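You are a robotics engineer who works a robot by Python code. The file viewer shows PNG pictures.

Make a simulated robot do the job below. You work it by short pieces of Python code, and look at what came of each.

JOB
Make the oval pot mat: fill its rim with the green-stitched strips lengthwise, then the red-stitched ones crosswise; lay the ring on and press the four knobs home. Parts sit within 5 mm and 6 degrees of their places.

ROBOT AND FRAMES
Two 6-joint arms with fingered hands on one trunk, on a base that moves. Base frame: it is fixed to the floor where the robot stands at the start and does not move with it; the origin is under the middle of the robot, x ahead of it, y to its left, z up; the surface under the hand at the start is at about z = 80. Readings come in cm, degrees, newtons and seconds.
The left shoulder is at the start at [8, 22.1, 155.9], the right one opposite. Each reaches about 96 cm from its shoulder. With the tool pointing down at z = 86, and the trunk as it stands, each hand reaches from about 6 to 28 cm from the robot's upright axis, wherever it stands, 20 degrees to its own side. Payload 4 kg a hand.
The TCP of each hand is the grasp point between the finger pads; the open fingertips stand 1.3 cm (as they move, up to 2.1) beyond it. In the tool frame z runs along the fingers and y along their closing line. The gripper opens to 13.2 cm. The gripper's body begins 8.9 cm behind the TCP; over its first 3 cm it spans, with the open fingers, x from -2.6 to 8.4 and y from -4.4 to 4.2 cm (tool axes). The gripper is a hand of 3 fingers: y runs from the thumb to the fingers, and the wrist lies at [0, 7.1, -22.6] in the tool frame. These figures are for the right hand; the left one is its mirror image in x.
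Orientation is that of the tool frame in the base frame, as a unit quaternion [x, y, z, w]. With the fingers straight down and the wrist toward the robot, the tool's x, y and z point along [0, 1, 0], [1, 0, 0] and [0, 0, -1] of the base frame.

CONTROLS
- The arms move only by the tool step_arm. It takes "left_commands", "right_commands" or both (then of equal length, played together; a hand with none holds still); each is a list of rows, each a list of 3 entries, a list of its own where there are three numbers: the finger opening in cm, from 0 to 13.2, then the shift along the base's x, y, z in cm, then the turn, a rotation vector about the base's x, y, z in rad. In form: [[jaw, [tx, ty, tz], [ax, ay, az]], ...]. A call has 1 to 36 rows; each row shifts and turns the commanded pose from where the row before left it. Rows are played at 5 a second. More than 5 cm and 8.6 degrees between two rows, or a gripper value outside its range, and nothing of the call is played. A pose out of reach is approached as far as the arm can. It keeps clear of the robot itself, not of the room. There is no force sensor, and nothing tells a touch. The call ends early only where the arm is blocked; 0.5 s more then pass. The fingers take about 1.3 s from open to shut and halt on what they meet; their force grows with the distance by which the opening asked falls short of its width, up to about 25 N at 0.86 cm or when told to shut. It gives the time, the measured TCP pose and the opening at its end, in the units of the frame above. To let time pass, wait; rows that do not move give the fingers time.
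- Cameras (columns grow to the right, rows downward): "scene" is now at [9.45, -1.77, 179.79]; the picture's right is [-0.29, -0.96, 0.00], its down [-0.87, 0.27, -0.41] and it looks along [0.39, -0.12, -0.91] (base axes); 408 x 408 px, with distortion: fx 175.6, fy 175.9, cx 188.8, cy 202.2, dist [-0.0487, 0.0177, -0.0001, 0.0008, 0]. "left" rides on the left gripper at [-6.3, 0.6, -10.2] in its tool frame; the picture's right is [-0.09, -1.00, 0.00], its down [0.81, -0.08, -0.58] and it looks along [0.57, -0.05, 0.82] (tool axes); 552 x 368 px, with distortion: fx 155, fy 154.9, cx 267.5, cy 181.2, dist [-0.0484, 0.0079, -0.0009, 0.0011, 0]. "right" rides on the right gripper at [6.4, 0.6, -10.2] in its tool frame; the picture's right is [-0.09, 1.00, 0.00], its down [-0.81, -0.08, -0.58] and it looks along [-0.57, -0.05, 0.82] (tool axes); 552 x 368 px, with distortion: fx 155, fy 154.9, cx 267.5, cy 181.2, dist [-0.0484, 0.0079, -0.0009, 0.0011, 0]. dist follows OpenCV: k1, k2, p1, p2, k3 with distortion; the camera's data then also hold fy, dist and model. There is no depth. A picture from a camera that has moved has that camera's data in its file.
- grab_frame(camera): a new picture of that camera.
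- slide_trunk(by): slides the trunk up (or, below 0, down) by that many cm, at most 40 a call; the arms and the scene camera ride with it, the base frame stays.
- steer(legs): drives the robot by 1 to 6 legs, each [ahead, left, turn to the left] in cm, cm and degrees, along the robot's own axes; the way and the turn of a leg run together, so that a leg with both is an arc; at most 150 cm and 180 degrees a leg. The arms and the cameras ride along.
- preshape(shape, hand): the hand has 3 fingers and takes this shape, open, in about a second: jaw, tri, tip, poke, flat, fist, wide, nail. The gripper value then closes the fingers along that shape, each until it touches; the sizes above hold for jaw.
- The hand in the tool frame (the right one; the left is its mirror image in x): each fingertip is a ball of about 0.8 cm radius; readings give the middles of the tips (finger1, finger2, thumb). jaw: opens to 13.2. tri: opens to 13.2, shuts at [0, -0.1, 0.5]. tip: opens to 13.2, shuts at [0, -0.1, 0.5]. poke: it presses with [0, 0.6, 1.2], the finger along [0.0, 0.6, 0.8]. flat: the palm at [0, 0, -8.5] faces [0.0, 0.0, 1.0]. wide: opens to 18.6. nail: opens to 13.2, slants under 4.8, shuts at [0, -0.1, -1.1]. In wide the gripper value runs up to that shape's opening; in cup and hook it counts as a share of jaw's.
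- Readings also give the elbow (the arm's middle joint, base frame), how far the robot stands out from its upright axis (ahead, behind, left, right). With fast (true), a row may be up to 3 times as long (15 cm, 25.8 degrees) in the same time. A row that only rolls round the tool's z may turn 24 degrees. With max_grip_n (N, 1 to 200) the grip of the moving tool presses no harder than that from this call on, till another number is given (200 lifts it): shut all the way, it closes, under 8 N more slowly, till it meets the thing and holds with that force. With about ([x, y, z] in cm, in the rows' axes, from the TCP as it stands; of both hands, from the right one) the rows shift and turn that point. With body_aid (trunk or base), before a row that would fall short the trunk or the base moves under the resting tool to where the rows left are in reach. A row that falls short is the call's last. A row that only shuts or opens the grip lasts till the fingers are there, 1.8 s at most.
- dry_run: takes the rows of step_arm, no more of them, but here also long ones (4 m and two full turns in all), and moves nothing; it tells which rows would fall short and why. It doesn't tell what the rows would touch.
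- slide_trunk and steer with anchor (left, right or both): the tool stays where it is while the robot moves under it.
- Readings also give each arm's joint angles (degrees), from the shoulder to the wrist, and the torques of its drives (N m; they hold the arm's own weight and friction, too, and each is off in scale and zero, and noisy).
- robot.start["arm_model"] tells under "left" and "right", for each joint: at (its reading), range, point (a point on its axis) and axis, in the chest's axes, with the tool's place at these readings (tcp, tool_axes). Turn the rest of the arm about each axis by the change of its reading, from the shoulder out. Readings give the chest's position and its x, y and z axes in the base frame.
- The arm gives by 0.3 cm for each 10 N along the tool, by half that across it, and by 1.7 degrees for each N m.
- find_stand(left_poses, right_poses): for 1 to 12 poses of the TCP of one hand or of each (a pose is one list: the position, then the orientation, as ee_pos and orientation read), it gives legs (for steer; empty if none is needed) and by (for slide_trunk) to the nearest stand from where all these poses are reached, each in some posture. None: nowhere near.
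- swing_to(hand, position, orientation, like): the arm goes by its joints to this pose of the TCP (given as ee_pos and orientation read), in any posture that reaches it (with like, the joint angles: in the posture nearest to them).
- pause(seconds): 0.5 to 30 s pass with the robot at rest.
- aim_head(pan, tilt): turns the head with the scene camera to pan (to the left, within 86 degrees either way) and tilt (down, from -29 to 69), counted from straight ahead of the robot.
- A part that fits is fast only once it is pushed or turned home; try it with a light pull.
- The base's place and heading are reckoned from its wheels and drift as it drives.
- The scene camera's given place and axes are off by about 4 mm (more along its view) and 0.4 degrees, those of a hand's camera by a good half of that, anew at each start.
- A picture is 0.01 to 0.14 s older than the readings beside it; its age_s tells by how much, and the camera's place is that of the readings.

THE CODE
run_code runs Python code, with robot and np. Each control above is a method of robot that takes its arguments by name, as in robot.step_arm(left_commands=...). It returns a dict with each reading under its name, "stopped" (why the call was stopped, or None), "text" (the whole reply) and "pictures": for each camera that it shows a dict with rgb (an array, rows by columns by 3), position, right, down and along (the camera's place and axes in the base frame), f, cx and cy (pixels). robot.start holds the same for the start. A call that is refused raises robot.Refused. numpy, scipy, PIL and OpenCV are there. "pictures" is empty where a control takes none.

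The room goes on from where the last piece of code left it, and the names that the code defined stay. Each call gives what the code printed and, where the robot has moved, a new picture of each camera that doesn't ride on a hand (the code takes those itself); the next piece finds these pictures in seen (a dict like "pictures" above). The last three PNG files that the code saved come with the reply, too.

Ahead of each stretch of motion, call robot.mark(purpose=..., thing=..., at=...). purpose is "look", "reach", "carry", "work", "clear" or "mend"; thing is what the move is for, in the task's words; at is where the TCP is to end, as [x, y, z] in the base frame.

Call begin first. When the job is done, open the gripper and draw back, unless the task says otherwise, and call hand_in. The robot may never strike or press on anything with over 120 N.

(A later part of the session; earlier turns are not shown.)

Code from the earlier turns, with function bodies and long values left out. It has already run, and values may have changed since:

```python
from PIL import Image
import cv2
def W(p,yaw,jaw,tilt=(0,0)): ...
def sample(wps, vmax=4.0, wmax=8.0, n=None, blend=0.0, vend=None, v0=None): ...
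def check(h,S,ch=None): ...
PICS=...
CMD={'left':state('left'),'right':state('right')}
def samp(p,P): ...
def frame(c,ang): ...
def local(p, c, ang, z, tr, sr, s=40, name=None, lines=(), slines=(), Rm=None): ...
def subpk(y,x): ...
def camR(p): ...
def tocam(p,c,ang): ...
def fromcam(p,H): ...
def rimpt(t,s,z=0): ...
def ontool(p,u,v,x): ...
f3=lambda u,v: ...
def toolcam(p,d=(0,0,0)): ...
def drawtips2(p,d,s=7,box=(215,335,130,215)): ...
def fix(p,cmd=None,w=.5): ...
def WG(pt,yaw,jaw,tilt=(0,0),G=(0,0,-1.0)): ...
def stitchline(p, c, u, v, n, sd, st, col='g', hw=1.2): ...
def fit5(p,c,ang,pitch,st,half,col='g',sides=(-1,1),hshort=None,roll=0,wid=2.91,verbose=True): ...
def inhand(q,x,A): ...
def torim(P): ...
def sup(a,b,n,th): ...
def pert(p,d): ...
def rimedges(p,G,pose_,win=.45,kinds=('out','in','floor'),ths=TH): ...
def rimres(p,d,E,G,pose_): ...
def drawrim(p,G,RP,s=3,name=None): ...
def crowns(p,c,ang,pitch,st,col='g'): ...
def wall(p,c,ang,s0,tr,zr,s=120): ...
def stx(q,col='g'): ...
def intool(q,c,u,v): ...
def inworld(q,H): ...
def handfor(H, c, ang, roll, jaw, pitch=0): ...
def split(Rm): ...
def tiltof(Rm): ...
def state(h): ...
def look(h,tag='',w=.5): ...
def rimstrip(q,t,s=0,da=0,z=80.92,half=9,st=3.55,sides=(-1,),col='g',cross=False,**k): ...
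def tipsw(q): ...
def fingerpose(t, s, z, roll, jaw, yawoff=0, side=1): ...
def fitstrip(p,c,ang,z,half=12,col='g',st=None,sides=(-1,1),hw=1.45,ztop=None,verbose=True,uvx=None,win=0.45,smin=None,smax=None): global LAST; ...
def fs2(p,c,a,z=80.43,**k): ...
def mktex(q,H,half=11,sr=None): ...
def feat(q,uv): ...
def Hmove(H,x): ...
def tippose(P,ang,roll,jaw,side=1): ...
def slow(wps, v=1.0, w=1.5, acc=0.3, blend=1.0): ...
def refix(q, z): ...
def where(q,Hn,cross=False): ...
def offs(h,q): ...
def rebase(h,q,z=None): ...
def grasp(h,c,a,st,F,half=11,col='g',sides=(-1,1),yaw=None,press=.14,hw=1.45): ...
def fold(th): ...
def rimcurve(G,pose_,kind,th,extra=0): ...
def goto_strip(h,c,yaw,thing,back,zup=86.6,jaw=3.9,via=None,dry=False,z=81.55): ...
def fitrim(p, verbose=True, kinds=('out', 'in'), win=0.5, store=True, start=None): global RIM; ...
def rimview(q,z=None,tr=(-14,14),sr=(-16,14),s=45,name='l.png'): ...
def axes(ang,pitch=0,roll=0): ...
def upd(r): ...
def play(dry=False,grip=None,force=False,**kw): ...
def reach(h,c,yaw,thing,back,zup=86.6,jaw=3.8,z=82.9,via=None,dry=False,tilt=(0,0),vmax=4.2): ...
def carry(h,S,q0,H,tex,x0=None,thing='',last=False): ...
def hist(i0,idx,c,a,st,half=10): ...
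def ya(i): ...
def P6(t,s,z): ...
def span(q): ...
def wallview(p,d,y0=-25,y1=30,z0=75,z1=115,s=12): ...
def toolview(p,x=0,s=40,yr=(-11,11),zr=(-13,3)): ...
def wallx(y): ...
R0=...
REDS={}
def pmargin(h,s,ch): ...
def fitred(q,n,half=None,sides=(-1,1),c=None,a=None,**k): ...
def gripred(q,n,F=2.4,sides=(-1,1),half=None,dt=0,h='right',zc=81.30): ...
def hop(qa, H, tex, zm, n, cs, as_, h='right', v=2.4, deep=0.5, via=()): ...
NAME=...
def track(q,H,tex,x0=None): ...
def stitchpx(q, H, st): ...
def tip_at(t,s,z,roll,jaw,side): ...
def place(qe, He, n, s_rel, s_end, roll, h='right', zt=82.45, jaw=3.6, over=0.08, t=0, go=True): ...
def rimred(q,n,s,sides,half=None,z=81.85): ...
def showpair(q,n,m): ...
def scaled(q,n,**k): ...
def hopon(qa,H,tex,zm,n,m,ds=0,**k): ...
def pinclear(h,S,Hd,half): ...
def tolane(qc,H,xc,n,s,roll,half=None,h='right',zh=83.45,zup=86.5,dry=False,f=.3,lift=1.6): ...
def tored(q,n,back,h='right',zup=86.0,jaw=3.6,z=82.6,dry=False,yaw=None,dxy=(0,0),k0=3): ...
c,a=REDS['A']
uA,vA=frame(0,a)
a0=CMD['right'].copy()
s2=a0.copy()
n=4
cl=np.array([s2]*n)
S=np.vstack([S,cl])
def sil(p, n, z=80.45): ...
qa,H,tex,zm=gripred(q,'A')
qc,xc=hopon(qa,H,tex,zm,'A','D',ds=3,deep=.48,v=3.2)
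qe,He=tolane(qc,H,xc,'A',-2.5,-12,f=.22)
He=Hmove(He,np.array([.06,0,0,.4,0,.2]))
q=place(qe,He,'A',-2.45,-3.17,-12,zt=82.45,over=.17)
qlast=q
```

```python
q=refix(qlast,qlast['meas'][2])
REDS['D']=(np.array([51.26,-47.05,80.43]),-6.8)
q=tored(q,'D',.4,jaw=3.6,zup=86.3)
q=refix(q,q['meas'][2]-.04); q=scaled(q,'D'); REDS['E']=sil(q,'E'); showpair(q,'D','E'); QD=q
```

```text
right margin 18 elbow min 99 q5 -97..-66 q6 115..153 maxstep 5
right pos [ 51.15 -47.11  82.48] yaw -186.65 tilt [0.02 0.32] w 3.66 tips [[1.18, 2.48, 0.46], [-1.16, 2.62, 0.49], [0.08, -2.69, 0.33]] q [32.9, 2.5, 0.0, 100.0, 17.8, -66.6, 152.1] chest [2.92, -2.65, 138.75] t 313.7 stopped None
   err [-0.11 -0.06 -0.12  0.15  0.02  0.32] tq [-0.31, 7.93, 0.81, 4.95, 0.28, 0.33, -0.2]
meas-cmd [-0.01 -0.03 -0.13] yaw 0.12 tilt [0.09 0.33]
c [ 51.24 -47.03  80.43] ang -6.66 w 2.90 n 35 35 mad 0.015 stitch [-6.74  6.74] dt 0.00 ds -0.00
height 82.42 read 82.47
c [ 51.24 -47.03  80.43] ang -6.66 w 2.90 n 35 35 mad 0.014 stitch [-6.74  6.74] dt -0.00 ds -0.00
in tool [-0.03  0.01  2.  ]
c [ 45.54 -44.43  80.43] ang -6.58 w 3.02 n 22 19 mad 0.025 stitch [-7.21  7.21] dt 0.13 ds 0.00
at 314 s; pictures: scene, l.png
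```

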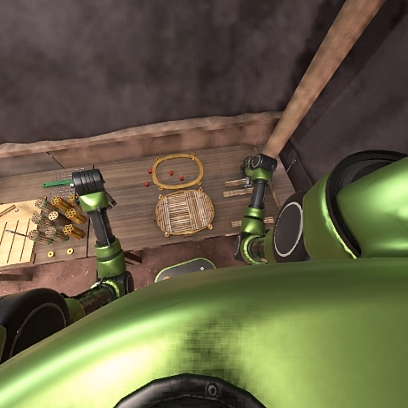

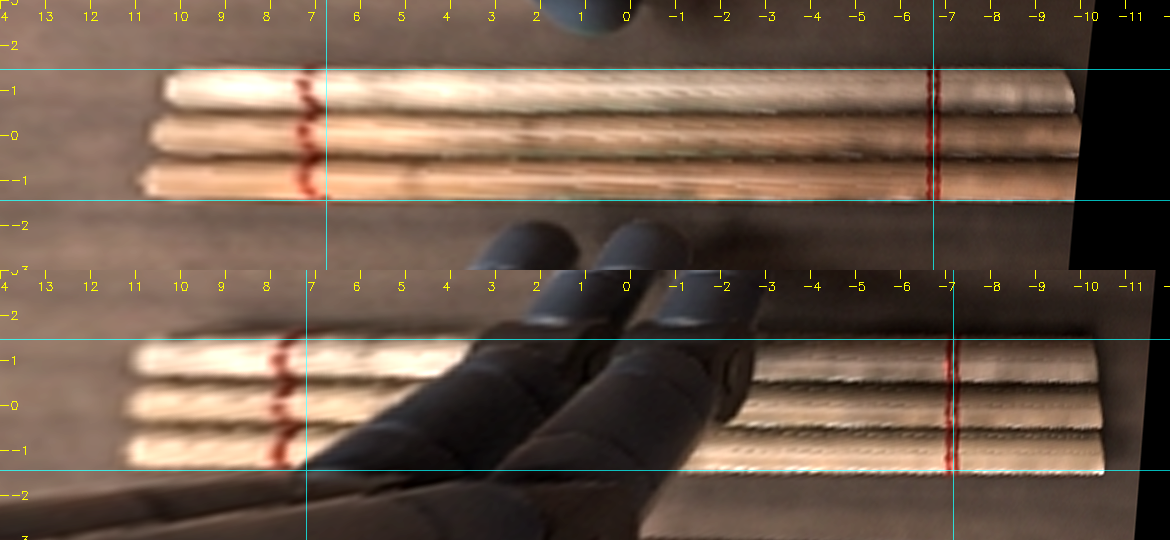

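```python
REDS['E']=(np.array([45.56,-44.45,80.43]),-6.8)
qa,H,tex,zm=gripred(q,'D')
qc,xc=hopon(qa,H,tex,zm,'D','E',ds=0,deep=.48); print(stitchpx(qc,Hmove(H,xc),6.74)); QE0=qc
assert .25<xc[2]<.8
RIM=np.array([43.33,-11.74,-5.75])
qe,He=tolane(qc,H,xc,'D',5.45,12,f=.2)
rimview(qe,z=82.2,sr=(-10,16),s=42);
```

```text
right pos [ 51.21 -47.07  81.42] yaw -186.73 tilt [-0.26 -0.23] w 2.75 tips [[1.15, 2.11, 0.51], [-1.19, 2.09, 0.56], [-0.02, -2.19, 0.44]] q [33.0, 2.2, 0.0, 98.6, 18.4, -64.7, 151.2] chest [2.91, -2.64, 138.75] t 315.4 stopped None
   err [ 0.   -0.04  0.12 -0.07 -0.26 -0.23] tq [-1.05, 7.69, 0.5, 5.35, 0.11, 0.37, -0.31]
meas-cmd [ 0.08 -0.07  0.12] yaw -0.01 tilt [-0.11 -0.18]
c [ 51.3  -47.01  80.43] ang -7.00 w 2.92 n 32 32 mad 0.017 stitch [-6.75  6.75] dt 0.00 ds 0.00
in tool [-0.07 -0.04  1.02] span 4.29 zmeas 81.42
8 rows
right margin 20 elbow min 97 q5 -67..-64 q6 150..152 maxstep 3
right pos [ 45.66 -44.57  81.92] yaw -186.73 tilt [-0.17 -0.15] w 2.7 tips [[1.15, 2.11, 0.51], [-1.19, 2.09, 0.56], [-0.02, -2.19, 0.44]] q [34.5, -6.9, 0.0, 109.1, 19.1, -66.5, 150.2] chest [2.9, -2.64, 138.75] t 317.6 stopped None
   err [ 0.11 -0.06  0.13 -0.27 -0.06  0.03] tq [-0.73, 5.33, 0.32, 4.88, 0.18, 0.42, -0.11]
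meas-cmd [ 0.14 -0.03  0.11] yaw -0.26 tilt [0.03 0.09]
in hand: across 0.01 along 0.01 up 0.55 pitch -0.5 roll 0.6 turn -0.2  rms 0.038
span 4.29
[-0.01 -0.01]
16 rows, pin clearance 0.07
Traceback (most recent call last):
  File "code156", line 6, in <module>
    qe,He=tolane(qc,H,xc,'D',5.45,12,f=.2)
          ~~~~~~^^^^^^^^^^^^^^^^^^^^^^^^^^
  File "code148", line 17, in tolane
    assert m>.25
           ^^^^^
AssertionError
at 318 s; pictures: scene
```

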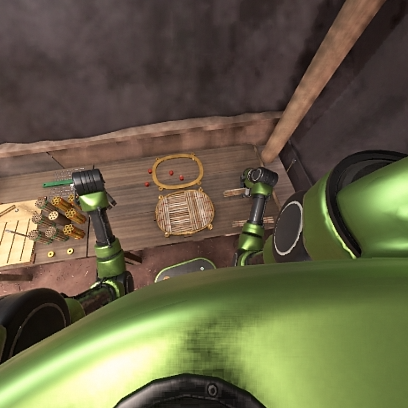

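```python
qe,He=tolane(qc,H,xc,'D',5.45,12,f=.17,zup=87.1)
rimview(qe,z=82.2,sr=(-10,16),s=42);
```

```text
17 rows, pin clearance 0.65
right margin 21 elbow min 109 q5 -88..-68 q6 109..151 maxstep 4
right pos [43.74 -6.44 83.84] yaw -95.07 tilt [12.71 -1.02] w 2.5 tips [[1.23, 1.97, 0.52], [-1.17, 2.03, 0.45], [0.01, -2.13, 0.32]] q [-11.4, -8.4, 0.0, 110.2, 50.1, -84.4, 109.5] chest [2.97, -2.59, 138.74] t 321.5 stopped None
   err [-0.2   0.05 -0.05  0.12 -0.1  -0.11] tq [-1.79, 4.63, -0.07, 5.86, 0.54, 0.33, -0.13]
meas-cmd [-0.13 -0.02 -0.03] yaw 0.11 tilt [-0.13 -0.08]
in hand: across 0.17 along -0.00 up -0.35 pitch 0.9 roll -2.7 turn 0.4  rms 0.090
span 4.13 stitches against the deep hold [-0.02 -0.31]
rim [ 43.37 -11.7   -6.44] moved [ 0.04  0.04 -0.69] cam dz, lean [ 0.08 -0.02 -0.  ] n 48 sd [0.08 0.08 1.04 0.03] mad 0.20
held part: t,s [-0.06  5.43] z 83.51 turn 0.10 roll 11.9 pitch -0.1
[(array([1.27, 3.48]), np.float64(83.01)), (array([-1.13,  3.38]), np.float64(83.07)), (array([0.  , 7.42]), np.float64(84.11))]
at 322 s; pictures: scene, l.png
```

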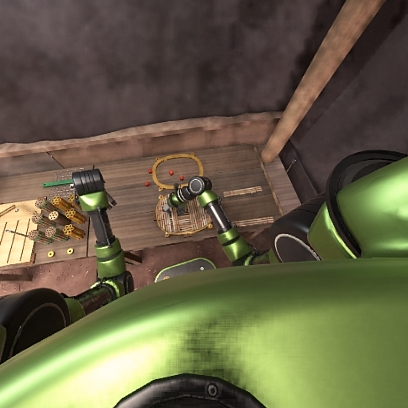

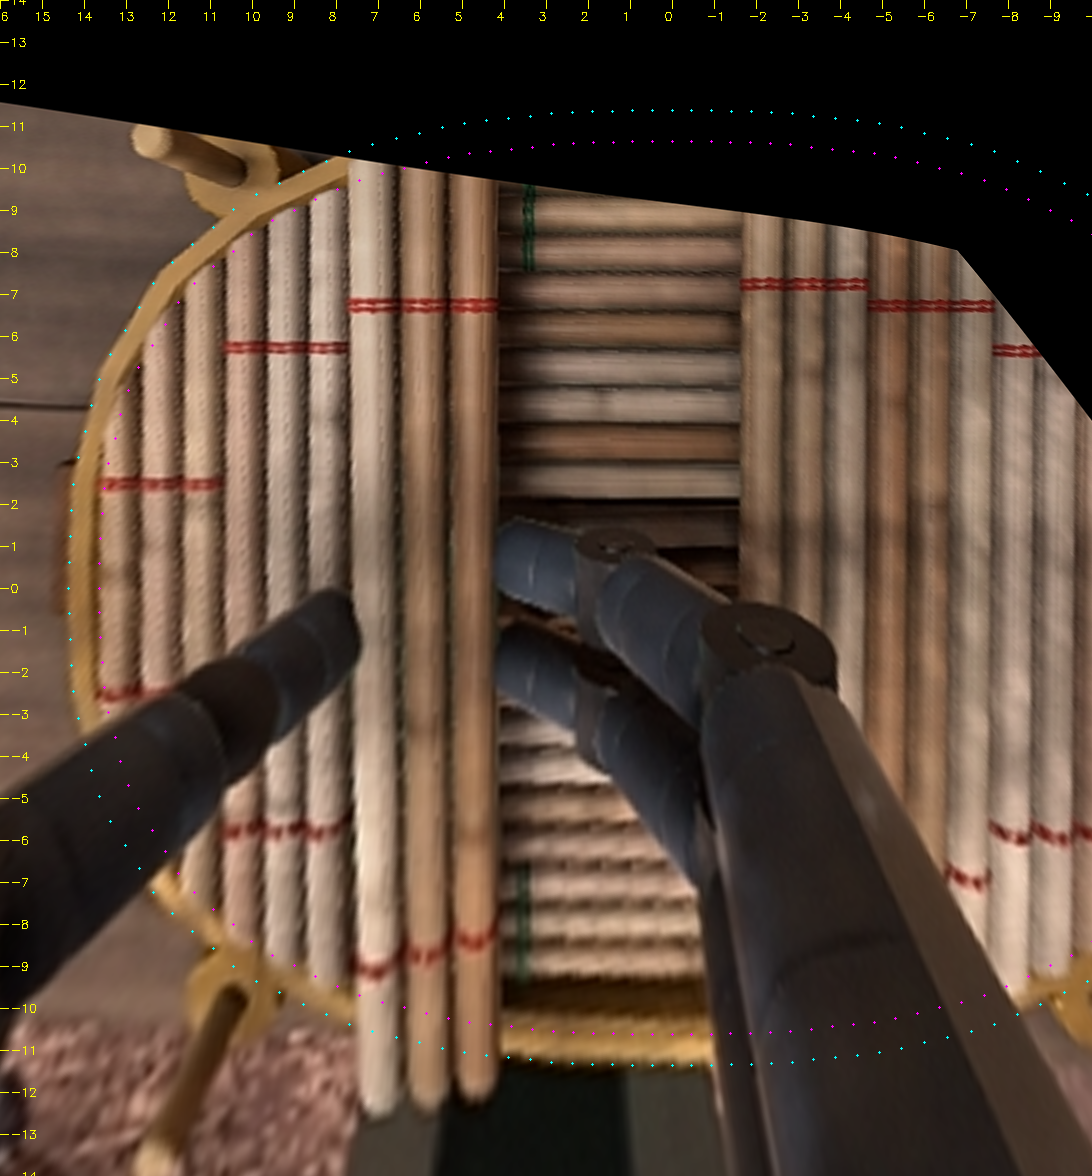

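```python
RIM=np.array([43.36,-11.72,-5.8]); He=Hmove(He,np.array([.15,0,-.28,.4,-2,.3])); where(qe,He,cross=True)
q=place(qe,He,'D',5.5,6.19,12,zt=82.45,over=.08)
rimred(q,'D',6.15,(-1,))
rimview(q,z=82.2,sr=(-10,16),s=42); qlast=q
p=refix(QD,QD['tcp'][0][2]); p2=fix(PICS[127]); p2=refix(p2,p2['meas'][2]-.04)
Image.fromarray(np.clip(np.hstack([local(p_,RIM,RIM[2],81.0,(-6,6),(-24,-11),s=50) for p_ in (p2,fix(PICS[113]))])*1.5,0,255).astype(np.uint8)).save('a.png')
```

```text
held part: t,s [-0.09  5.61] z 83.27 turn 0.53 roll 13.9 pitch 0.2
right margin 31 elbow min 108 q5 -84..-82 q6 110..111 maxstep 1
right pos [44.04 -5.31 83.49] yaw -95.64 tilt [11.66 -1.15] w 3.62 tips [[1.23, 2.47, 0.45], [-1.2, 2.71, 0.5], [0.03, -2.66, 0.36]] q [-13.7, -7.8, 0.0, 109.2, 48.4, -82.2, 110.9] chest [2.97, -2.59, 138.74] t 324.1 stopped None
   err [ 0.03  0.01  0.11  0.16 -0.28  0.06] tq [-1.33, 5.07, 0.48, 5.73, 0.61, 0.26, -0.18]
meas-cmd [ 0.11 -0.03  0.09] yaw 0.19 tilt [-0.23  0.09]
rim [ 43.32 -11.65  -5.79] moved [-0.04  0.07  0.01] cam dz, lean [ 0.05 -0.04 -0.01] n 51 sd [0.09 0.08 1.09 0.04] mad 0.15
[(array([1.3 , 4.09]), np.float64(82.52)), (array([-1.13,  3.86]), np.float64(82.42)), (array([0.08, 9.09]), np.float64(83.65))]
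c [43.94 -5.24 81.85] ang 83.77 w 2.90 n 26 0 mad 0.010 stitch [-6.81  6.81] dt 0.00 ds 0.00
   in the rim as seen here: t -0.03 s 6.44 turn -0.44
at 324 s; pictures: scene, l.png, a.png
```

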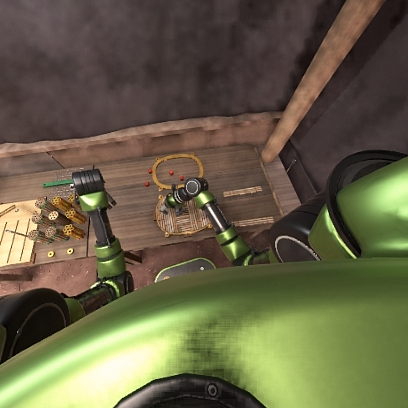

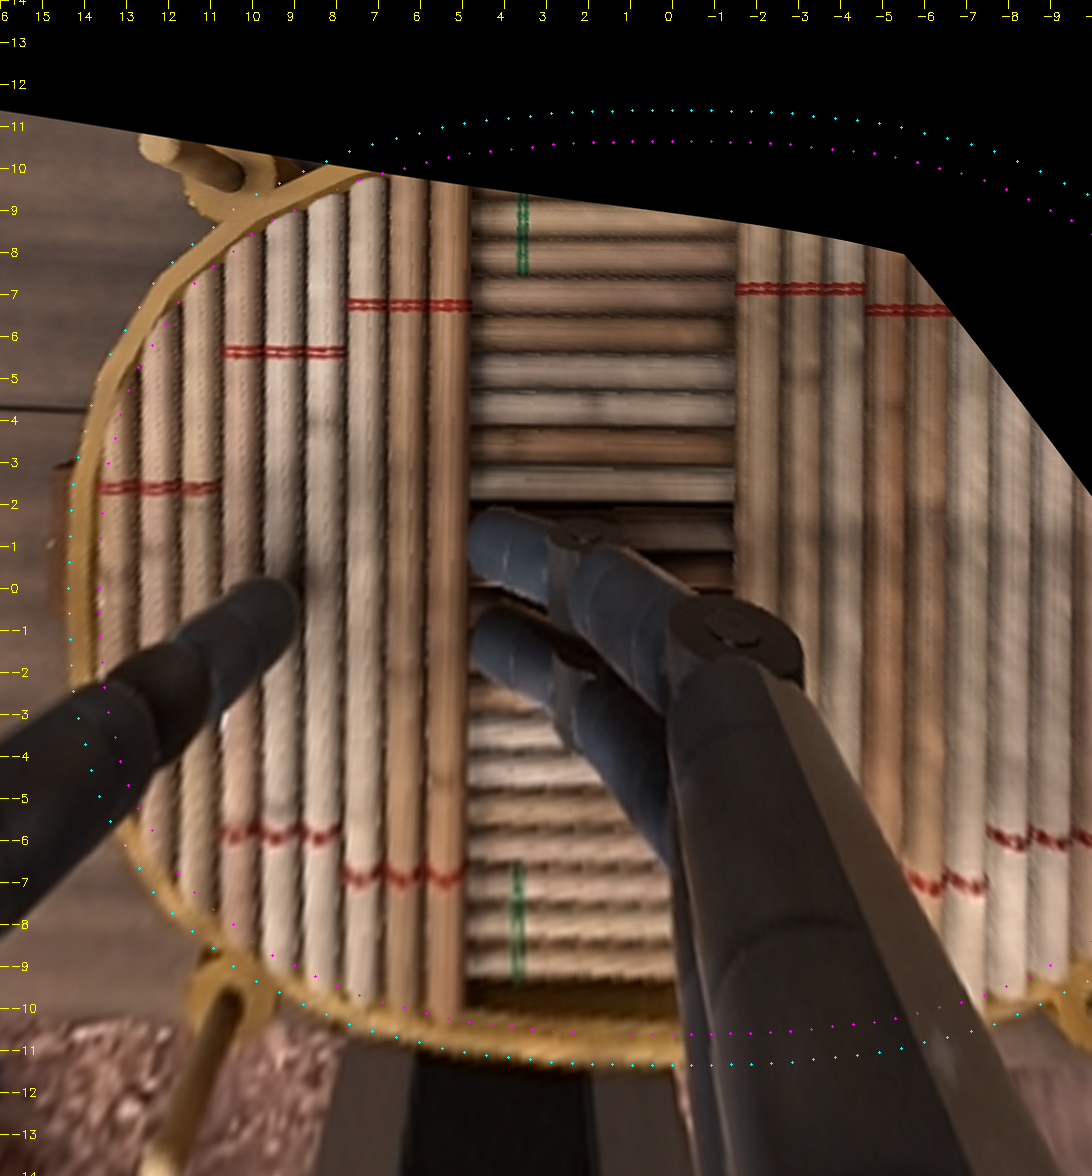

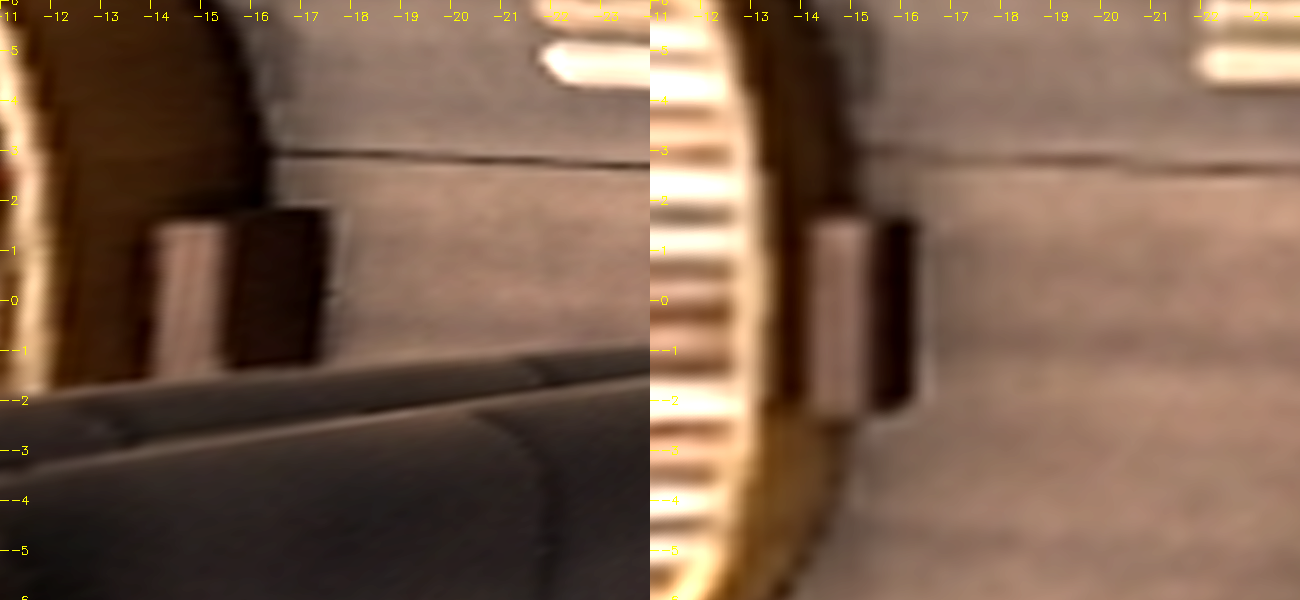

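```python
q=refix(qlast,qlast['meas'][2])
q=tored(q,'E',-.4,jaw=3.6,zup=86.3)
q=refix(q,q['meas'][2]-.04); q=scaled(q,'E'); showpair(q,'E',None)
Image.fromarray(np.clip(local(q,RIM,RIM[2],81.0,(-6,8),(-26,-11),s=50,slines=(-14.85,))*1.5,0,255).astype(np.uint8)).save('a.png')
```

```text
right margin 20 elbow min 109 q5 -84..-67 q6 112..152 maxstep 4
right pos [ 45.35 -44.58  82.39] yaw -186.73 tilt [ 0.16 -0.01] w 3.65 tips [[1.24, 2.58, 0.51], [-1.16, 2.65, 0.43], [0.03, -2.66, 0.36]] q [34.6, -7.0, 0.0, 109.8, 19.0, -67.4, 150.5] chest [2.9, -2.63, 138.85] t 327.8 stopped None
   err [-0.21 -0.13 -0.21  0.07  0.16 -0.01] tq [-1.73, 5.28, -0.29, 5.13, 0.13, 0.46, -0.19]
meas-cmd [-0.1  -0.15 -0.24] yaw 0.04 tilt [0.19 0.03]
c [ 45.59 -44.5   80.43] ang -6.86 w 2.89 n 35 35 mad 0.016 stitch [-7.17  7.17] dt 0.00 ds 0.00
height 82.35 read 82.36
c [ 45.6  -44.48  80.43] ang -6.86 w 2.90 n 35 35 mad 0.017 stitch [-7.19  7.19] dt 0.00 ds 0.00
in tool [-0.04 -0.08  1.92]
at 328 s; pictures: scene, l.png, a.png
```

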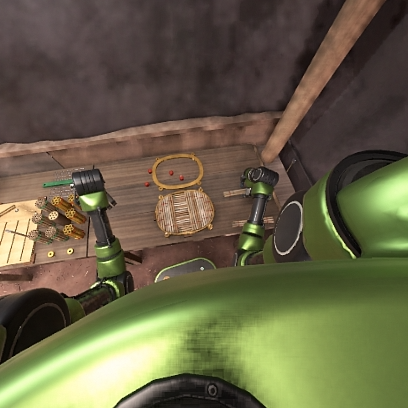

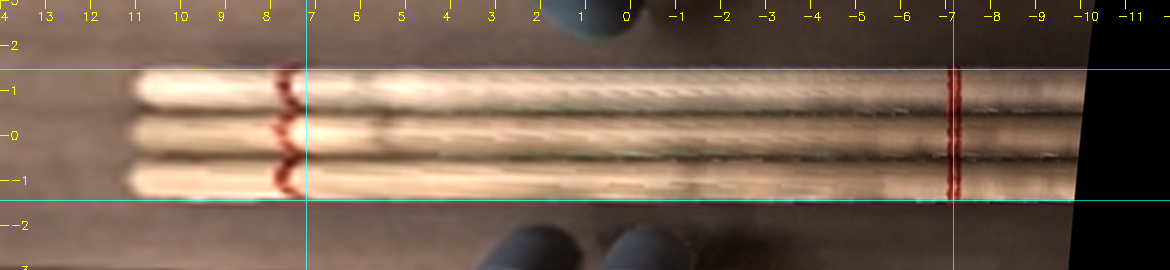

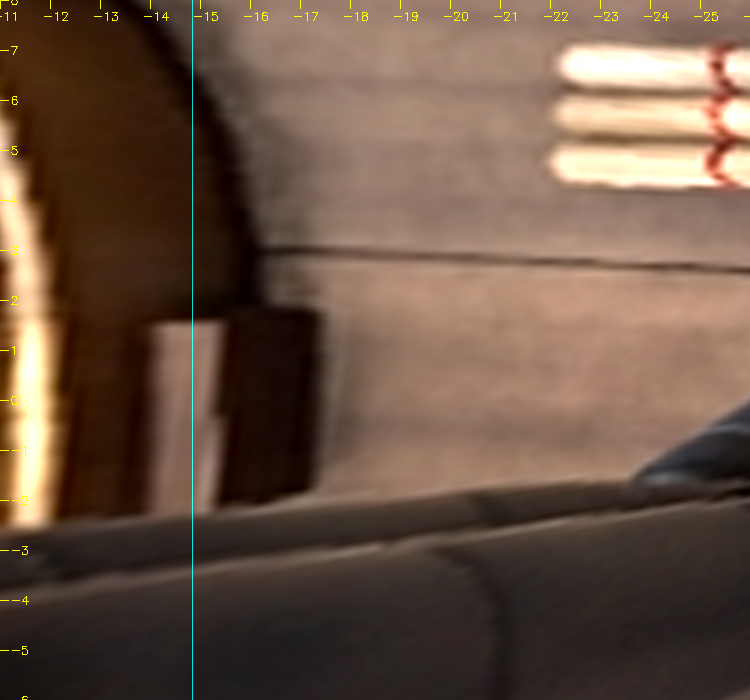

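```python
def lean(qa,H,tex,zm,n,half,h='right',v=2.6):
    e=CMD[h].copy(); e[2]+=.12; cs=rimpt(-.3,-14.85-half)
    w2=handfor(H,np.array([cs[0],cs[1],81.7]),RIM[2],0,2.3); w2[2]=zm+1.3
    w1=e+(w2-e)*min(.3,1.5/np.linalg.norm((w2-e)[:2])); w1[2]=zm+1.1
    d1=handfor(H,np.array([cs[0],cs[1],81.0]),RIM[2],0,2.3,pitch=2.6); d1[2]=zm+.6; d2=d1.copy(); d2[2]=zm+.06
    S=np.vstack([e,slow([e,w1,w2],v=v,w=3,acc=.4,blend=.6),d1,d2]); print(len(S),'rows'); assert check(h,S)
    robot.mark(purpose='carry',thing=NAME[n],at=[float(x) for x in d2[:3]])
    play(**{h:S}); qc=look(h,'deep'); xc=track(qc,H,tex,np.array([0,0,.42,0,0,0])); print('span',span(qc)); return qc,xc
qa,H,tex,zm=gripred(q,'E')
qc,xc=lean(qa,H,tex,zm,'E',10.4); print(stitchpx(qc,Hmove(H,xc),7.19))
Image.fromarray(np.clip(cv2.resize(qc['rgb'],None,fx=2,fy=2,interpolation=cv2.INTER_CUBIC)*1.2,0,255).astype(np.uint8)).save('a.png')
```

```text
right pos [ 45.5  -44.28  81.56] yaw -186.73 tilt [ 0. -0.] w 2.78 tips [[1.18, 2.11, 0.47], [-1.24, 2.07, 0.56], [0.01, -2.3, 0.38]] q [34.4, -7.1, 0.0, 108.4, 19.1, -65.8, 150.2] chest [2.88, -2.62, 138.86] t 329.7 stopped None
   err [-0.07  0.2   0.26  0.13  0.   -0.  ] tq [-1.08, 4.73, 0.68, 5.22, 0.14, 0.31, -0.14]
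meas-cmd [0.   0.19 0.25] yaw 0.09 tilt [0.05 0.06]
c [ 45.61 -44.44  80.43] ang -6.96 w 2.92 n 32 32 mad 0.019 stitch [-7.2  7.2] dt 0.00 ds 0.00
in tool [ 0.05 -0.05  1.02] span 4.39 zmeas 81.55
9 rows
right margin 14 elbow min 107 q5 -67..-64 q6 151..158 maxstep 4
right pos [ 40.57 -36.77  81.79] yaw -186.00 tilt [ 2.33 -0.53] w 2.74 tips [[1.18, 2.11, 0.47], [-1.24, 2.07, 0.56], [0.09, -2.26, 0.47]] q [28.9, -19.3, 0.0, 119.3, 18.3, -63.8, 155.2] chest [2.8, -2.61, 138.87] t 332.1 stopped None
   err [ 0.11  0.03  0.18 -0.39 -0.31 -0.33] tq [-1.83, 1.35, 0.4, 4.41, 0.1, 0.37, -0.28]
meas-cmd [0.12 0.02 0.19] yaw -0.32 tilt [-0.2  -0.25]
in hand: across -0.01 along 0.02 up 0.23 pitch 1.4 roll 0.0 turn 0.0  rms 0.036
span 4.35
[-0.01  0.01]
at 332 s; pictures: scene, a.png
```

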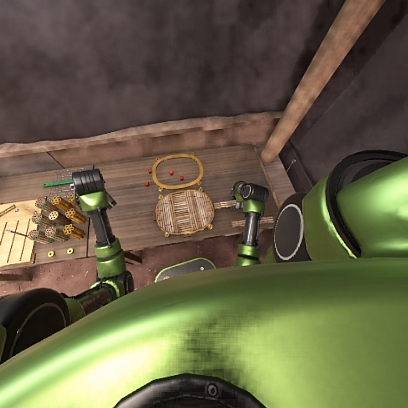

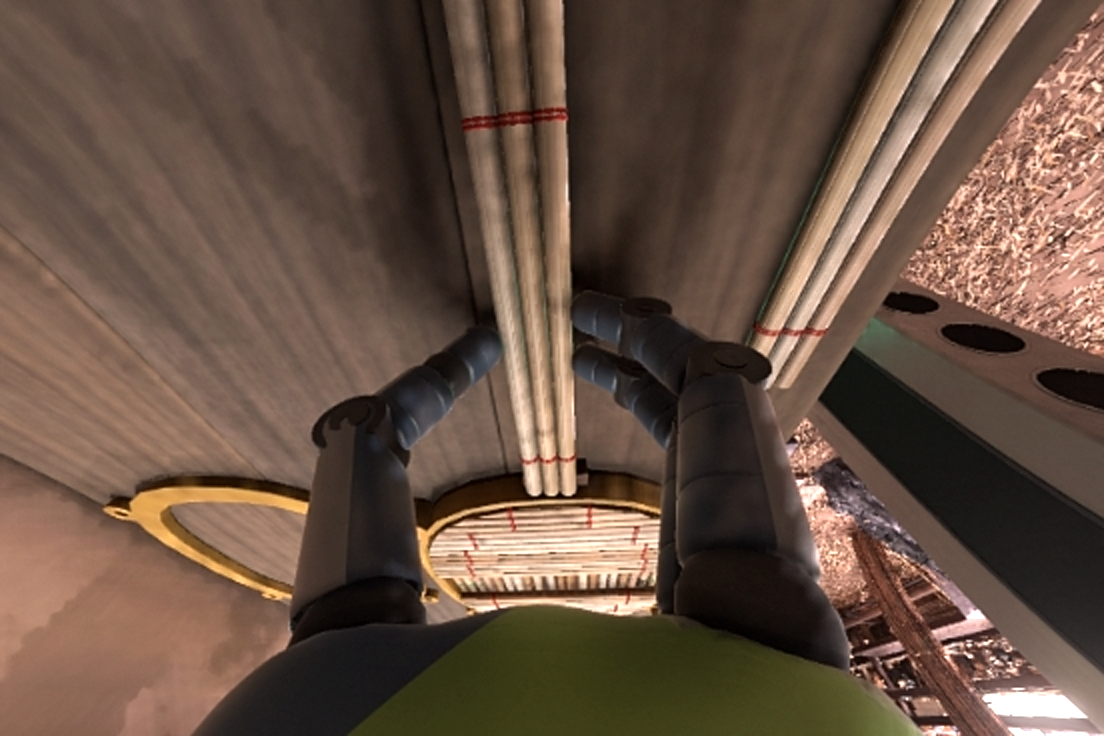

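```python
d=CMD['right'].copy(); d[2]-=.28
play(right=np.array([d])); qc=look('right','deep'); xc=track(qc,H,tex,xc+[0,0,.2,0,0,0]); print('span',span(qc),stitchpx(qc,Hmove(H,xc),7.19))
tolane(qc,H,xc,'E',2.5,12,f=.15,zup=87.1,lift=2.2,dry=True);
```

```text
right pos [ 40.42 -36.75  81.58] yaw -186.00 tilt [ 2.33 -0.37] w 2.74 tips [[1.18, 2.11, 0.47], [-1.24, 2.07, 0.56], [-0.05, -2.32, 0.41]] q [28.8, -19.3, 0.0, 119.0, 18.3, -63.5, 155.1] chest [2.81, -2.62, 138.86] t 332.6 stopped None
   err [-0.04  0.05  0.25 -0.39 -0.3  -0.17] tq [-1.43, 1.19, 0.53, 4.26, 0.2, 0.3, -0.21]
meas-cmd [0.03 0.02 0.22] yaw -0.34 tilt [-0.24 -0.13]
in hand: across -0.00 along 0.02 up 0.44 pitch 1.2 roll -0.1 turn -0.0  rms 0.037
span 4.41 [-0.01  0.02]
16 rows, pin clearance 0.66
[[  40.5  -36.8   82.5 -185.8    2.5   -0.3    2.3]
 [  40.6  -35.8   84.4 -182.6    2.5   -0.3    2.3]
 [  40.8  -33.7   86.2 -175.5    2.5   -0.3    2.3]
 [  41.1  -31.5   87.  -168.5    3.    -0.4    2.3]
 [  41.3  -29.4   87.  -161.4    3.8   -0.6    2.3]
 [  41.5  -27.2   87.  -154.4    4.6   -0.8    2.3]
 [  41.8  -25.1   87.  -147.3    5.5   -1.     2.3]
 [  42.   -22.9   87.  -140.2    6.3   -1.2    2.3]
 [  42.3  -20.8   87.1 -133.2    7.2   -1.4    2.3]
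 [  42.5  -18.6   87.1 -126.1    8.    -1.5    2.3]
 [  42.8  -16.5   87.1 -119.1    8.9   -1.7    2.3]
 [  43.   -14.4   87.1 -112.     9.7   -1.9    2.3]
 [  43.2  -12.2   87.1 -105.    10.5   -2.1    2.3]
 [  43.5  -10.1   87.   -97.9   11.4   -2.3    2.3]
 [  43.6   -9.4   85.1  -95.7   11.6   -2.4    2.3]
 [  43.6   -9.4   84.   -95.7   11.6   -2.4    2.3]]
right margin 16 elbow min 111 q5 -90..-65 q6 106..156 maxstep 4
every row is in reach
right fingertips at the last pose, as now bent (base frame): [[44.5, -11.5, 83.1], [42.1, -11.3, 83.1], [43.7, -7.2, 84.1]]
at 333 s; pictures: scene
```

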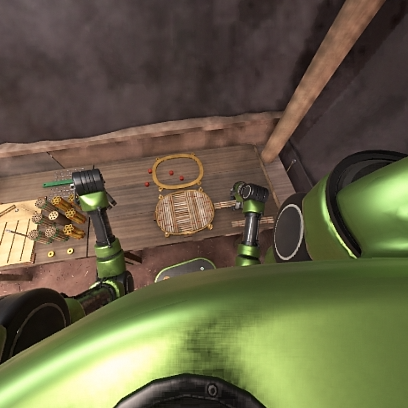

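```python
qe,He=tolane(qc,H,xc,'E',2.55,12,f=.15,zup=87.1,lift=2.8)
rimview(qe,z=82.2,sr=(-12,14),s=42);
```

```text
16 rows, pin clearance 0.66
right margin 15 elbow min 111 q5 -90..-65 q6 106..157 maxstep 4
right pos [43.51 -9.39 84.06] yaw -95.30 tilt [11.85 -2.39] w 2.71 tips [[1.22, 2.18, 0.49], [-1.24, 2.07, 0.56], [-0.05, -2.32, 0.41]] q [-7.0, -10.2, 0.0, 112.4, 50.1, -87.1, 106.2] chest [2.85, -2.61, 138.86] t 336.4 stopped None
   err [-0.05 -0.05  0.06  0.41  0.2  -0.  ] tq [-0.89, 3.96, 0.72, 5.34, 0.59, 0.3, -0.22]
meas-cmd [-0.03 -0.07  0.02] yaw 0.43 tilt [0.19 0.07]
in hand: across 0.17 along -0.03 up -0.15 pitch 1.2 roll -3.0 turn -0.1  rms 0.089
span 4.44 stitches against the deep hold [-0.01 -0.02]
rim [ 43.33 -11.65  -6.25] moved [-0.03  0.07 -0.45] cam dz, lean [ 0.12 -0.02 -0.01] n 59 sd [0.07 0.07 0.73 0.02] mad 0.16
held part: t,s [-0.01  2.52] z 83.58 turn 0.43 roll 12.2 pitch -0.0
[(array([1.2 , 0.33]), np.float64(83.23)), (array([-1.26,  0.43]), np.float64(83.13)), (array([-0.12,  4.71]), np.float64(84.21))]
at 336 s; pictures: scene, l.png
```

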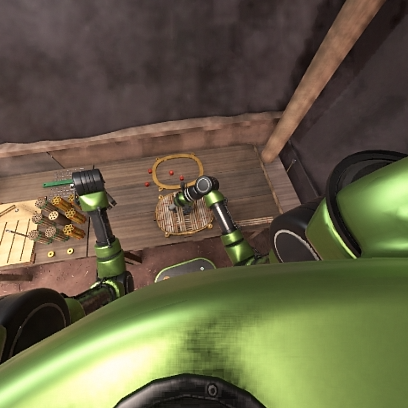

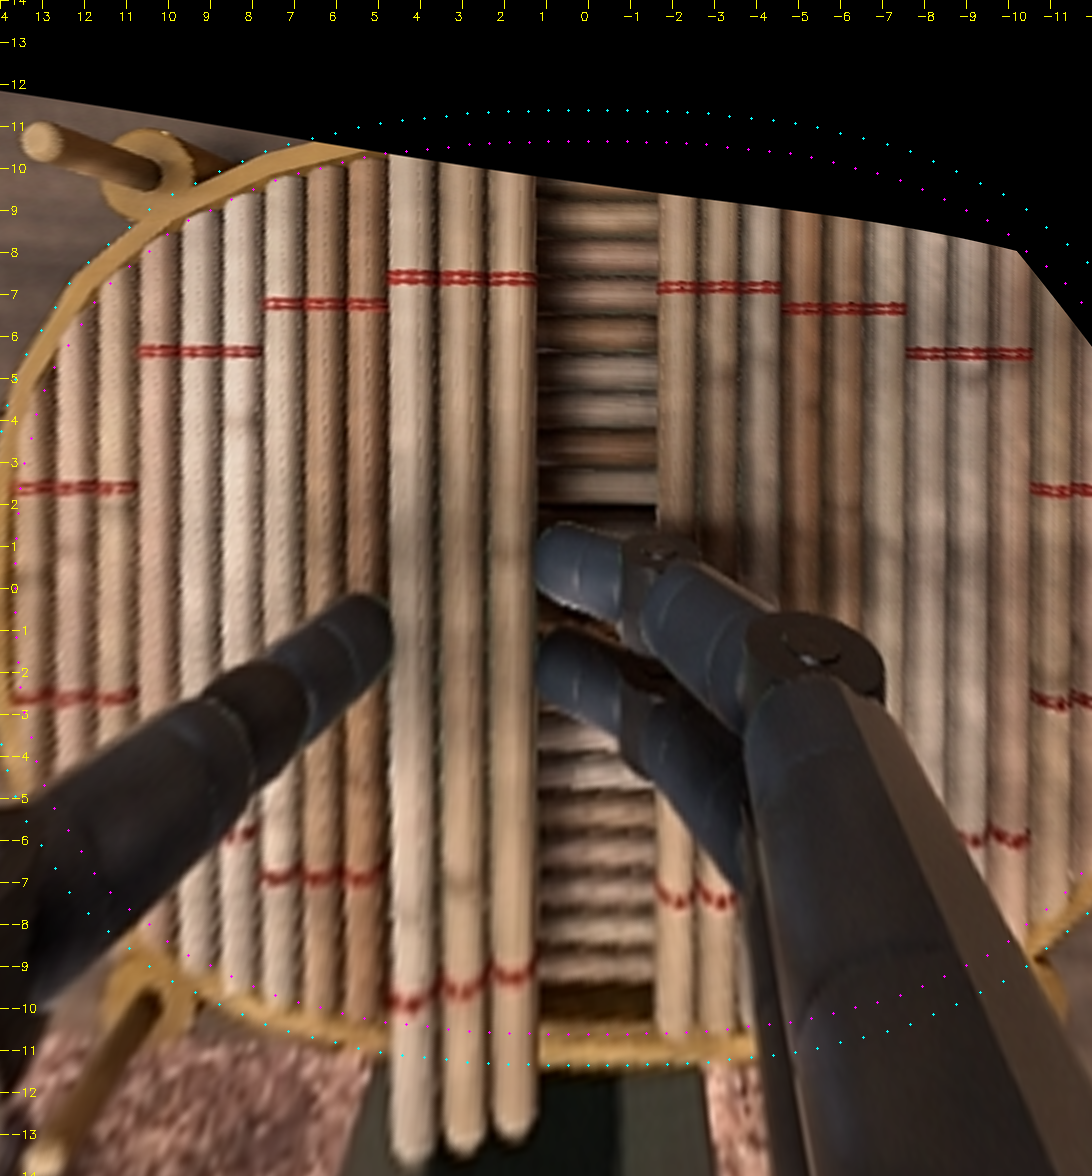

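```python
RIM=np.array([43.31,-11.69,-5.85])
q=place(qe,He,'E',2.65,3.22,12,zt=82.45,over=.08)
rimred(q,'E',3.2,(-1,))
rimview(q,z=82.2,sr=(-12,14),s=42); qlast=q
```

```text
right margin 29 elbow min 109 q5 -86..-86 q6 106..108 maxstep 1
right pos [43.5  -8.26 83.47] yaw -96.00 tilt [11.89 -1.31] w 3.61 tips [[1.25, 2.56, 0.47], [-1.1, 2.73, 0.63], [-0.02, -2.66, 0.41]] q [-8.8, -9.5, 0.0, 110.6, 49.8, -85.4, 107.9] chest [2.82, -2.62, 138.87] t 338.8 stopped None
   err [-0.16 -0.01  0.09 -0.15 -0.05 -0.09] tq [-1.43, 3.91, 0.47, 4.11, 0.51, 0.3, -0.33]
meas-cmd [-0.1  -0.08  0.05] yaw -0.1 tilt [-0.1   0.01]
rim [ 43.31 -11.66  -6.12] moved [-0.    0.03 -0.27] cam dz, lean [ 0.06 -0.02 -0.01] n 57 sd [0.08 0.07 0.85 0.03] mad 0.15
[(array([1.2, 1. ]), np.float64(82.47)), (array([-1.15,  0.87]), np.float64(82.27)), (array([-0.06,  6.1 ]), np.float64(83.6))]
c [43.55 -8.27 81.85] ang 84.00 w 2.90 n 26 0 mad 0.024 stitch [-7.28  7.28] dt 0.00 ds 0.00
   in the rim as seen here: t -0.12 s 3.40 turn 0.11
at 339 s; pictures: scene, l.png
```

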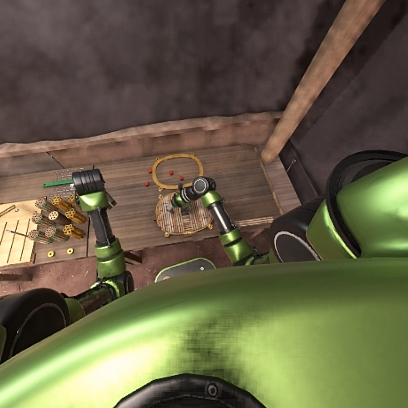

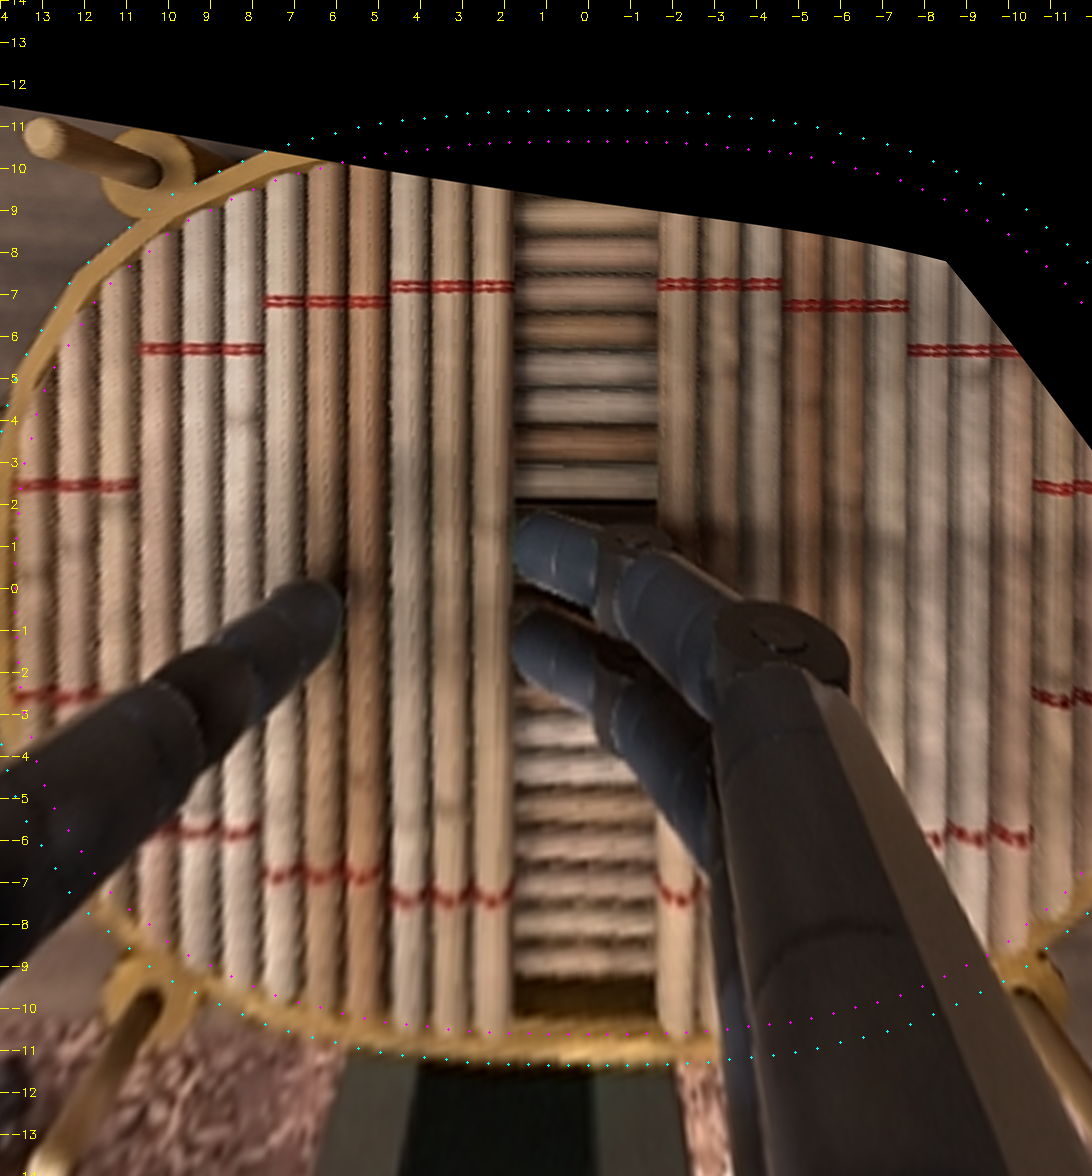

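```python
q=refix(qlast,qlast['meas'][2])
q=tored(q,'Hh',-.35,jaw=3.6,zup=87.0)
q=refix(q,q['meas'][2]-.04); q=scaled(q,'Hh')
Image.fromarray(np.clip(local(q,*REDS['Hh'],80.45,(-5,4),(-12,14),s=45,lines=(-1.45,1.45),slines=(-7.33,7.33))*1.3,0,255).astype(np.uint8)).save('l.png')
```

```text
right margin 13 elbow min 111 q5 -87..-70 q6 109..133 maxstep 7
Traceback (most recent call last):
  File "code164", line 2, in <module>
    q=tored(q,'Hh',-.35,jaw=3.6,zup=87.0)
  File "code151", line 9, in tored
    robot.mark(purpose='reach',thing=NAME[n],at=[float(x) for x in g[:3]]); assert check(h,S); play(**{h:S})
                                                                                               ~~~~^^^^^^^^^
  File "code78", line 9, in play
    if 'would fall short' in r['text'] and not force: raise RuntimeError(r['text'])
                                                      ^^^^^^^^^^^^^^^^^^^^^^^^^^^^^
RuntimeError: right hand would fall short: row 8, 9, 10, 11, 12, 13, 14, 15 (row 8: the arm would meet the robot's body; short by 2.7 cm and 7.0 degrees; the last pose is in reach with the trunk moved by 15.0 cm; with body_aid the robot looks for a place from which the rows are in reach)
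right fingertips at the last pose, as now bent (base frame): [[25.5, -42.8, 82.0], [26.0, -40.4, 82.0], [31.0, -42.5, 82.1]]
at 339 s; pictures: scene
```

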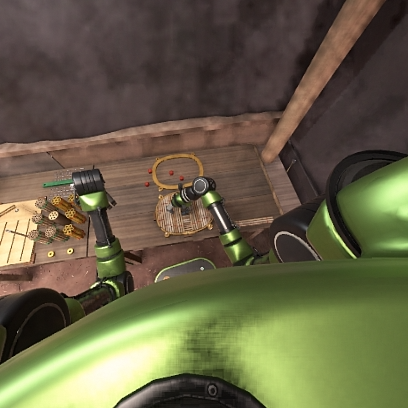

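```python
c,a=REDS['Hh']; uH,vH=frame(0,a)
def path_Hh(dx,via):
    rebase('right',q); u_,v_=frame(0,RIM[2]); a0=CMD['right'].copy(); a1=a0.copy(); a1[:3]+=-.35*v_+[0,0,1.0]
    g=W(np.r_[(c+dx*uH)[:2],82.7],a-180,13); hv=g.copy(); hv[2]=84.2
    up=a1+(hv-a1)*.17; up[0]=43.5; up[2]=86.6; mid=a1+(hv-a1)*.72; mid[:2]=via; mid[2]=86.0; mid[4:6]=0
    S=np.vstack([a1,sample([a1,up,mid,hv,g],vmax=4.2,wmax=8,blend=2.5)]); S[:,6]=a0[6]; k0=8
    S[k0:,6]=np.minimum(13,a0[6]+1.9*np.arange(1,len(S)-k0+1)); return S
S=path_Hh(4.7,(41,-37)); print(S.round(1)); play(dry=True,right=S);
```

```text
[[  43.6   -8.6   84.4  -95.9   11.8   -1.2    3.6]
 [  43.6   -9.9   84.9  -99.4   11.4   -1.2    3.6]
 [  43.5  -12.7   85.9 -107.1   10.4   -1.1    3.6]
 [  43.3  -15.7   86.5 -114.8    9.3   -1.     3.6]
 [  43.   -19.    86.5 -122.4    7.8   -0.8    3.6]
 [  42.6  -22.3   86.4 -130.     6.4   -0.7    3.6]
 [  42.3  -25.7   86.3 -137.7    4.9   -0.5    3.6]
 [  41.9  -29.    86.2 -145.3    3.5   -0.4    3.6]
 [  41.5  -32.3   86.1 -152.9    2.1   -0.2    5.5]
 [  41.1  -35.5   86.  -160.5    0.7   -0.1    7.4]
 [  39.6  -38.    85.7 -168.3    0.    -0.     9.3]
 [  37.3  -39.8   85.2 -176.     0.     0.    11.2]
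 [  34.9  -41.5   84.6 -183.8    0.     0.    13. ]
 [  33.1  -42.8   83.9 -189.6    0.     0.    13. ]
 [  33.   -42.9   82.7 -190.1    0.     0.    13. ]]
right margin 22 elbow min 111 q5 -87..-68 q6 109..141 maxstep 5
right hand would fall short: row 14, 15 (row 14: the arm would meet the robot's body; short by 0.6 cm and 1.0 degrees; the last pose is in reach with the trunk moved by -5.0 cm; with body_aid the robot looks for a place from which the rows are in reach)
right fingertips at the last pose, as now bent (base frame): [[30.2, -43.6, 82.0], [30.6, -41.2, 82.0], [35.6, -43.3, 82.1]]
at 339 s; pictures: scene
```

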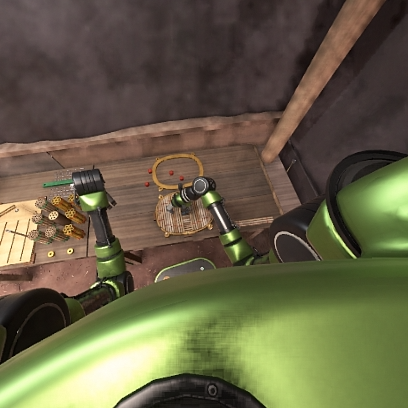

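```python
RING=np.array([68.56,-14.93,-8.1])
def bandpt(th,A=10.35,B=13.33,n=2.6):
    f=lambda x: np.array([A*np.sign(np.cos(x))*abs(np.cos(x))**(2/n),B*np.sign(np.sin(x))*abs(np.sin(x))**(2/n)])
    p=f(th); d=f(th+1e-3)-f(th-1e-3); nrm=np.array([d[1],-d[0]]); return p,np.degrees(np.arctan2(nrm[1],nrm[0]))
def ringpose(Rg,th,z,inside):
    p,na=bandpt(np.radians(th)); u_,v_=frame(0,Rg[2]); P=np.array([Rg[0],Rg[1],z])+p[0]*u_+p[1]*v_; y=na+Rg[2]+(180 if inside else 0)
    return W(P,(y-30)%360-330,3)
res=[]
for th in (50,60,70,80,90,100,110,120,130):
    for li in (0,1):
        for ri in (0,1):
            PL=[ringpose(RING,th,81.4,li),ringpose(RIM,th,86.6,li),ringpose(RIM,th,83.6,li)]; PR=[ringpose(RING,th+180,81.4,ri),ringpose(RIM,th+180,86.6,ri),ringpose(RIM,th+180,83.6,ri)]
            best=(-99,)
            for bx in (-3,0,3,6,9):
                for by in (-16,-13,-10,-7,-4,-1):
                    for z in (124,128,132,136,140):
                        ch=np.array([bx,by,z]); m=min(pmargin('left',s,ch)[0] for s in PL)
                        if m<=best[0]: continue
                        m=min(m,min(pmargin('right',s,ch)[0] for s in PR))
                        if m>best[0]: best=(m,bx,by,z)
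            if best[0]>2: print(th,bandpt(np.radians(th))[0].round(1),'left fingers',['out','in'][li],'yaw',round(PL[0][3]),'right',['out','in'][ri],round(PR[0][3]),np.round(best,0),'left q6',pmargin('left',PL[0],np.array(best[1:]))[1][6].round(0))
```

```text
50 [ 7.4 10.9] left fingers in yaw -144 right out -144 [ 12.   6. -10. 140.] left q6 -105.0
60 [ 6.1 11.9] left fingers in yaw -131 right out -131 [ 17.   6. -16. 140.] left q6 -104.0
70 [ 4.5 12.7] left fingers out yaw -298 right out -118 [  4.   9.  -1. 136.] left q6 71.0
70 [ 4.5 12.7] left fingers in yaw -118 right out -118 [ 15.   6. -16. 140.] left q6 -94.0
80 [ 2.7 13.2] left fingers out yaw -287 right out -107 [ 13.   9.  -4. 140.] left q6 80.0
80 [ 2.7 13.2] left fingers in yaw -107 right out -107 [  8.   6. -16. 140.] left q6 -86.0
90 [ 0.  13.3] left fingers out yaw -278 right out -98 [ 12.   9. -10. 140.] left q6 88.0
90 [ 0.  13.3] left fingers in yaw -98 right out -98 [  3.   3. -16. 140.] left q6 -77.0
100 [-2.7 13.2] left fingers out yaw -269 right out -89 [ 14.   9. -13. 140.] left q6 95.0
100 [-2.7 13.2] left fingers out yaw -269 right in -269 [  8.   0.  -1. 140.] left q6 88.0
110 [-4.5 12.7] left fingers out yaw -258 right out -78 [ 10.   9. -16. 140.] left q6 103.0
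110 [-4.5 12.7] left fingers out yaw -258 right in -258 [ 16.   0.  -1. 140.] left q6 107.0
120 [-6.1 11.9] left fingers out yaw -245 right in -245 [ 23.   3.  -1. 140.] left q6 126.0
130 [-7.4 10.9] left fingers out yaw -232 right in -232 [ 19.   3. -10. 140.] left q6 134.0
at 339 s; pictures: none, as the robot has not moved
```

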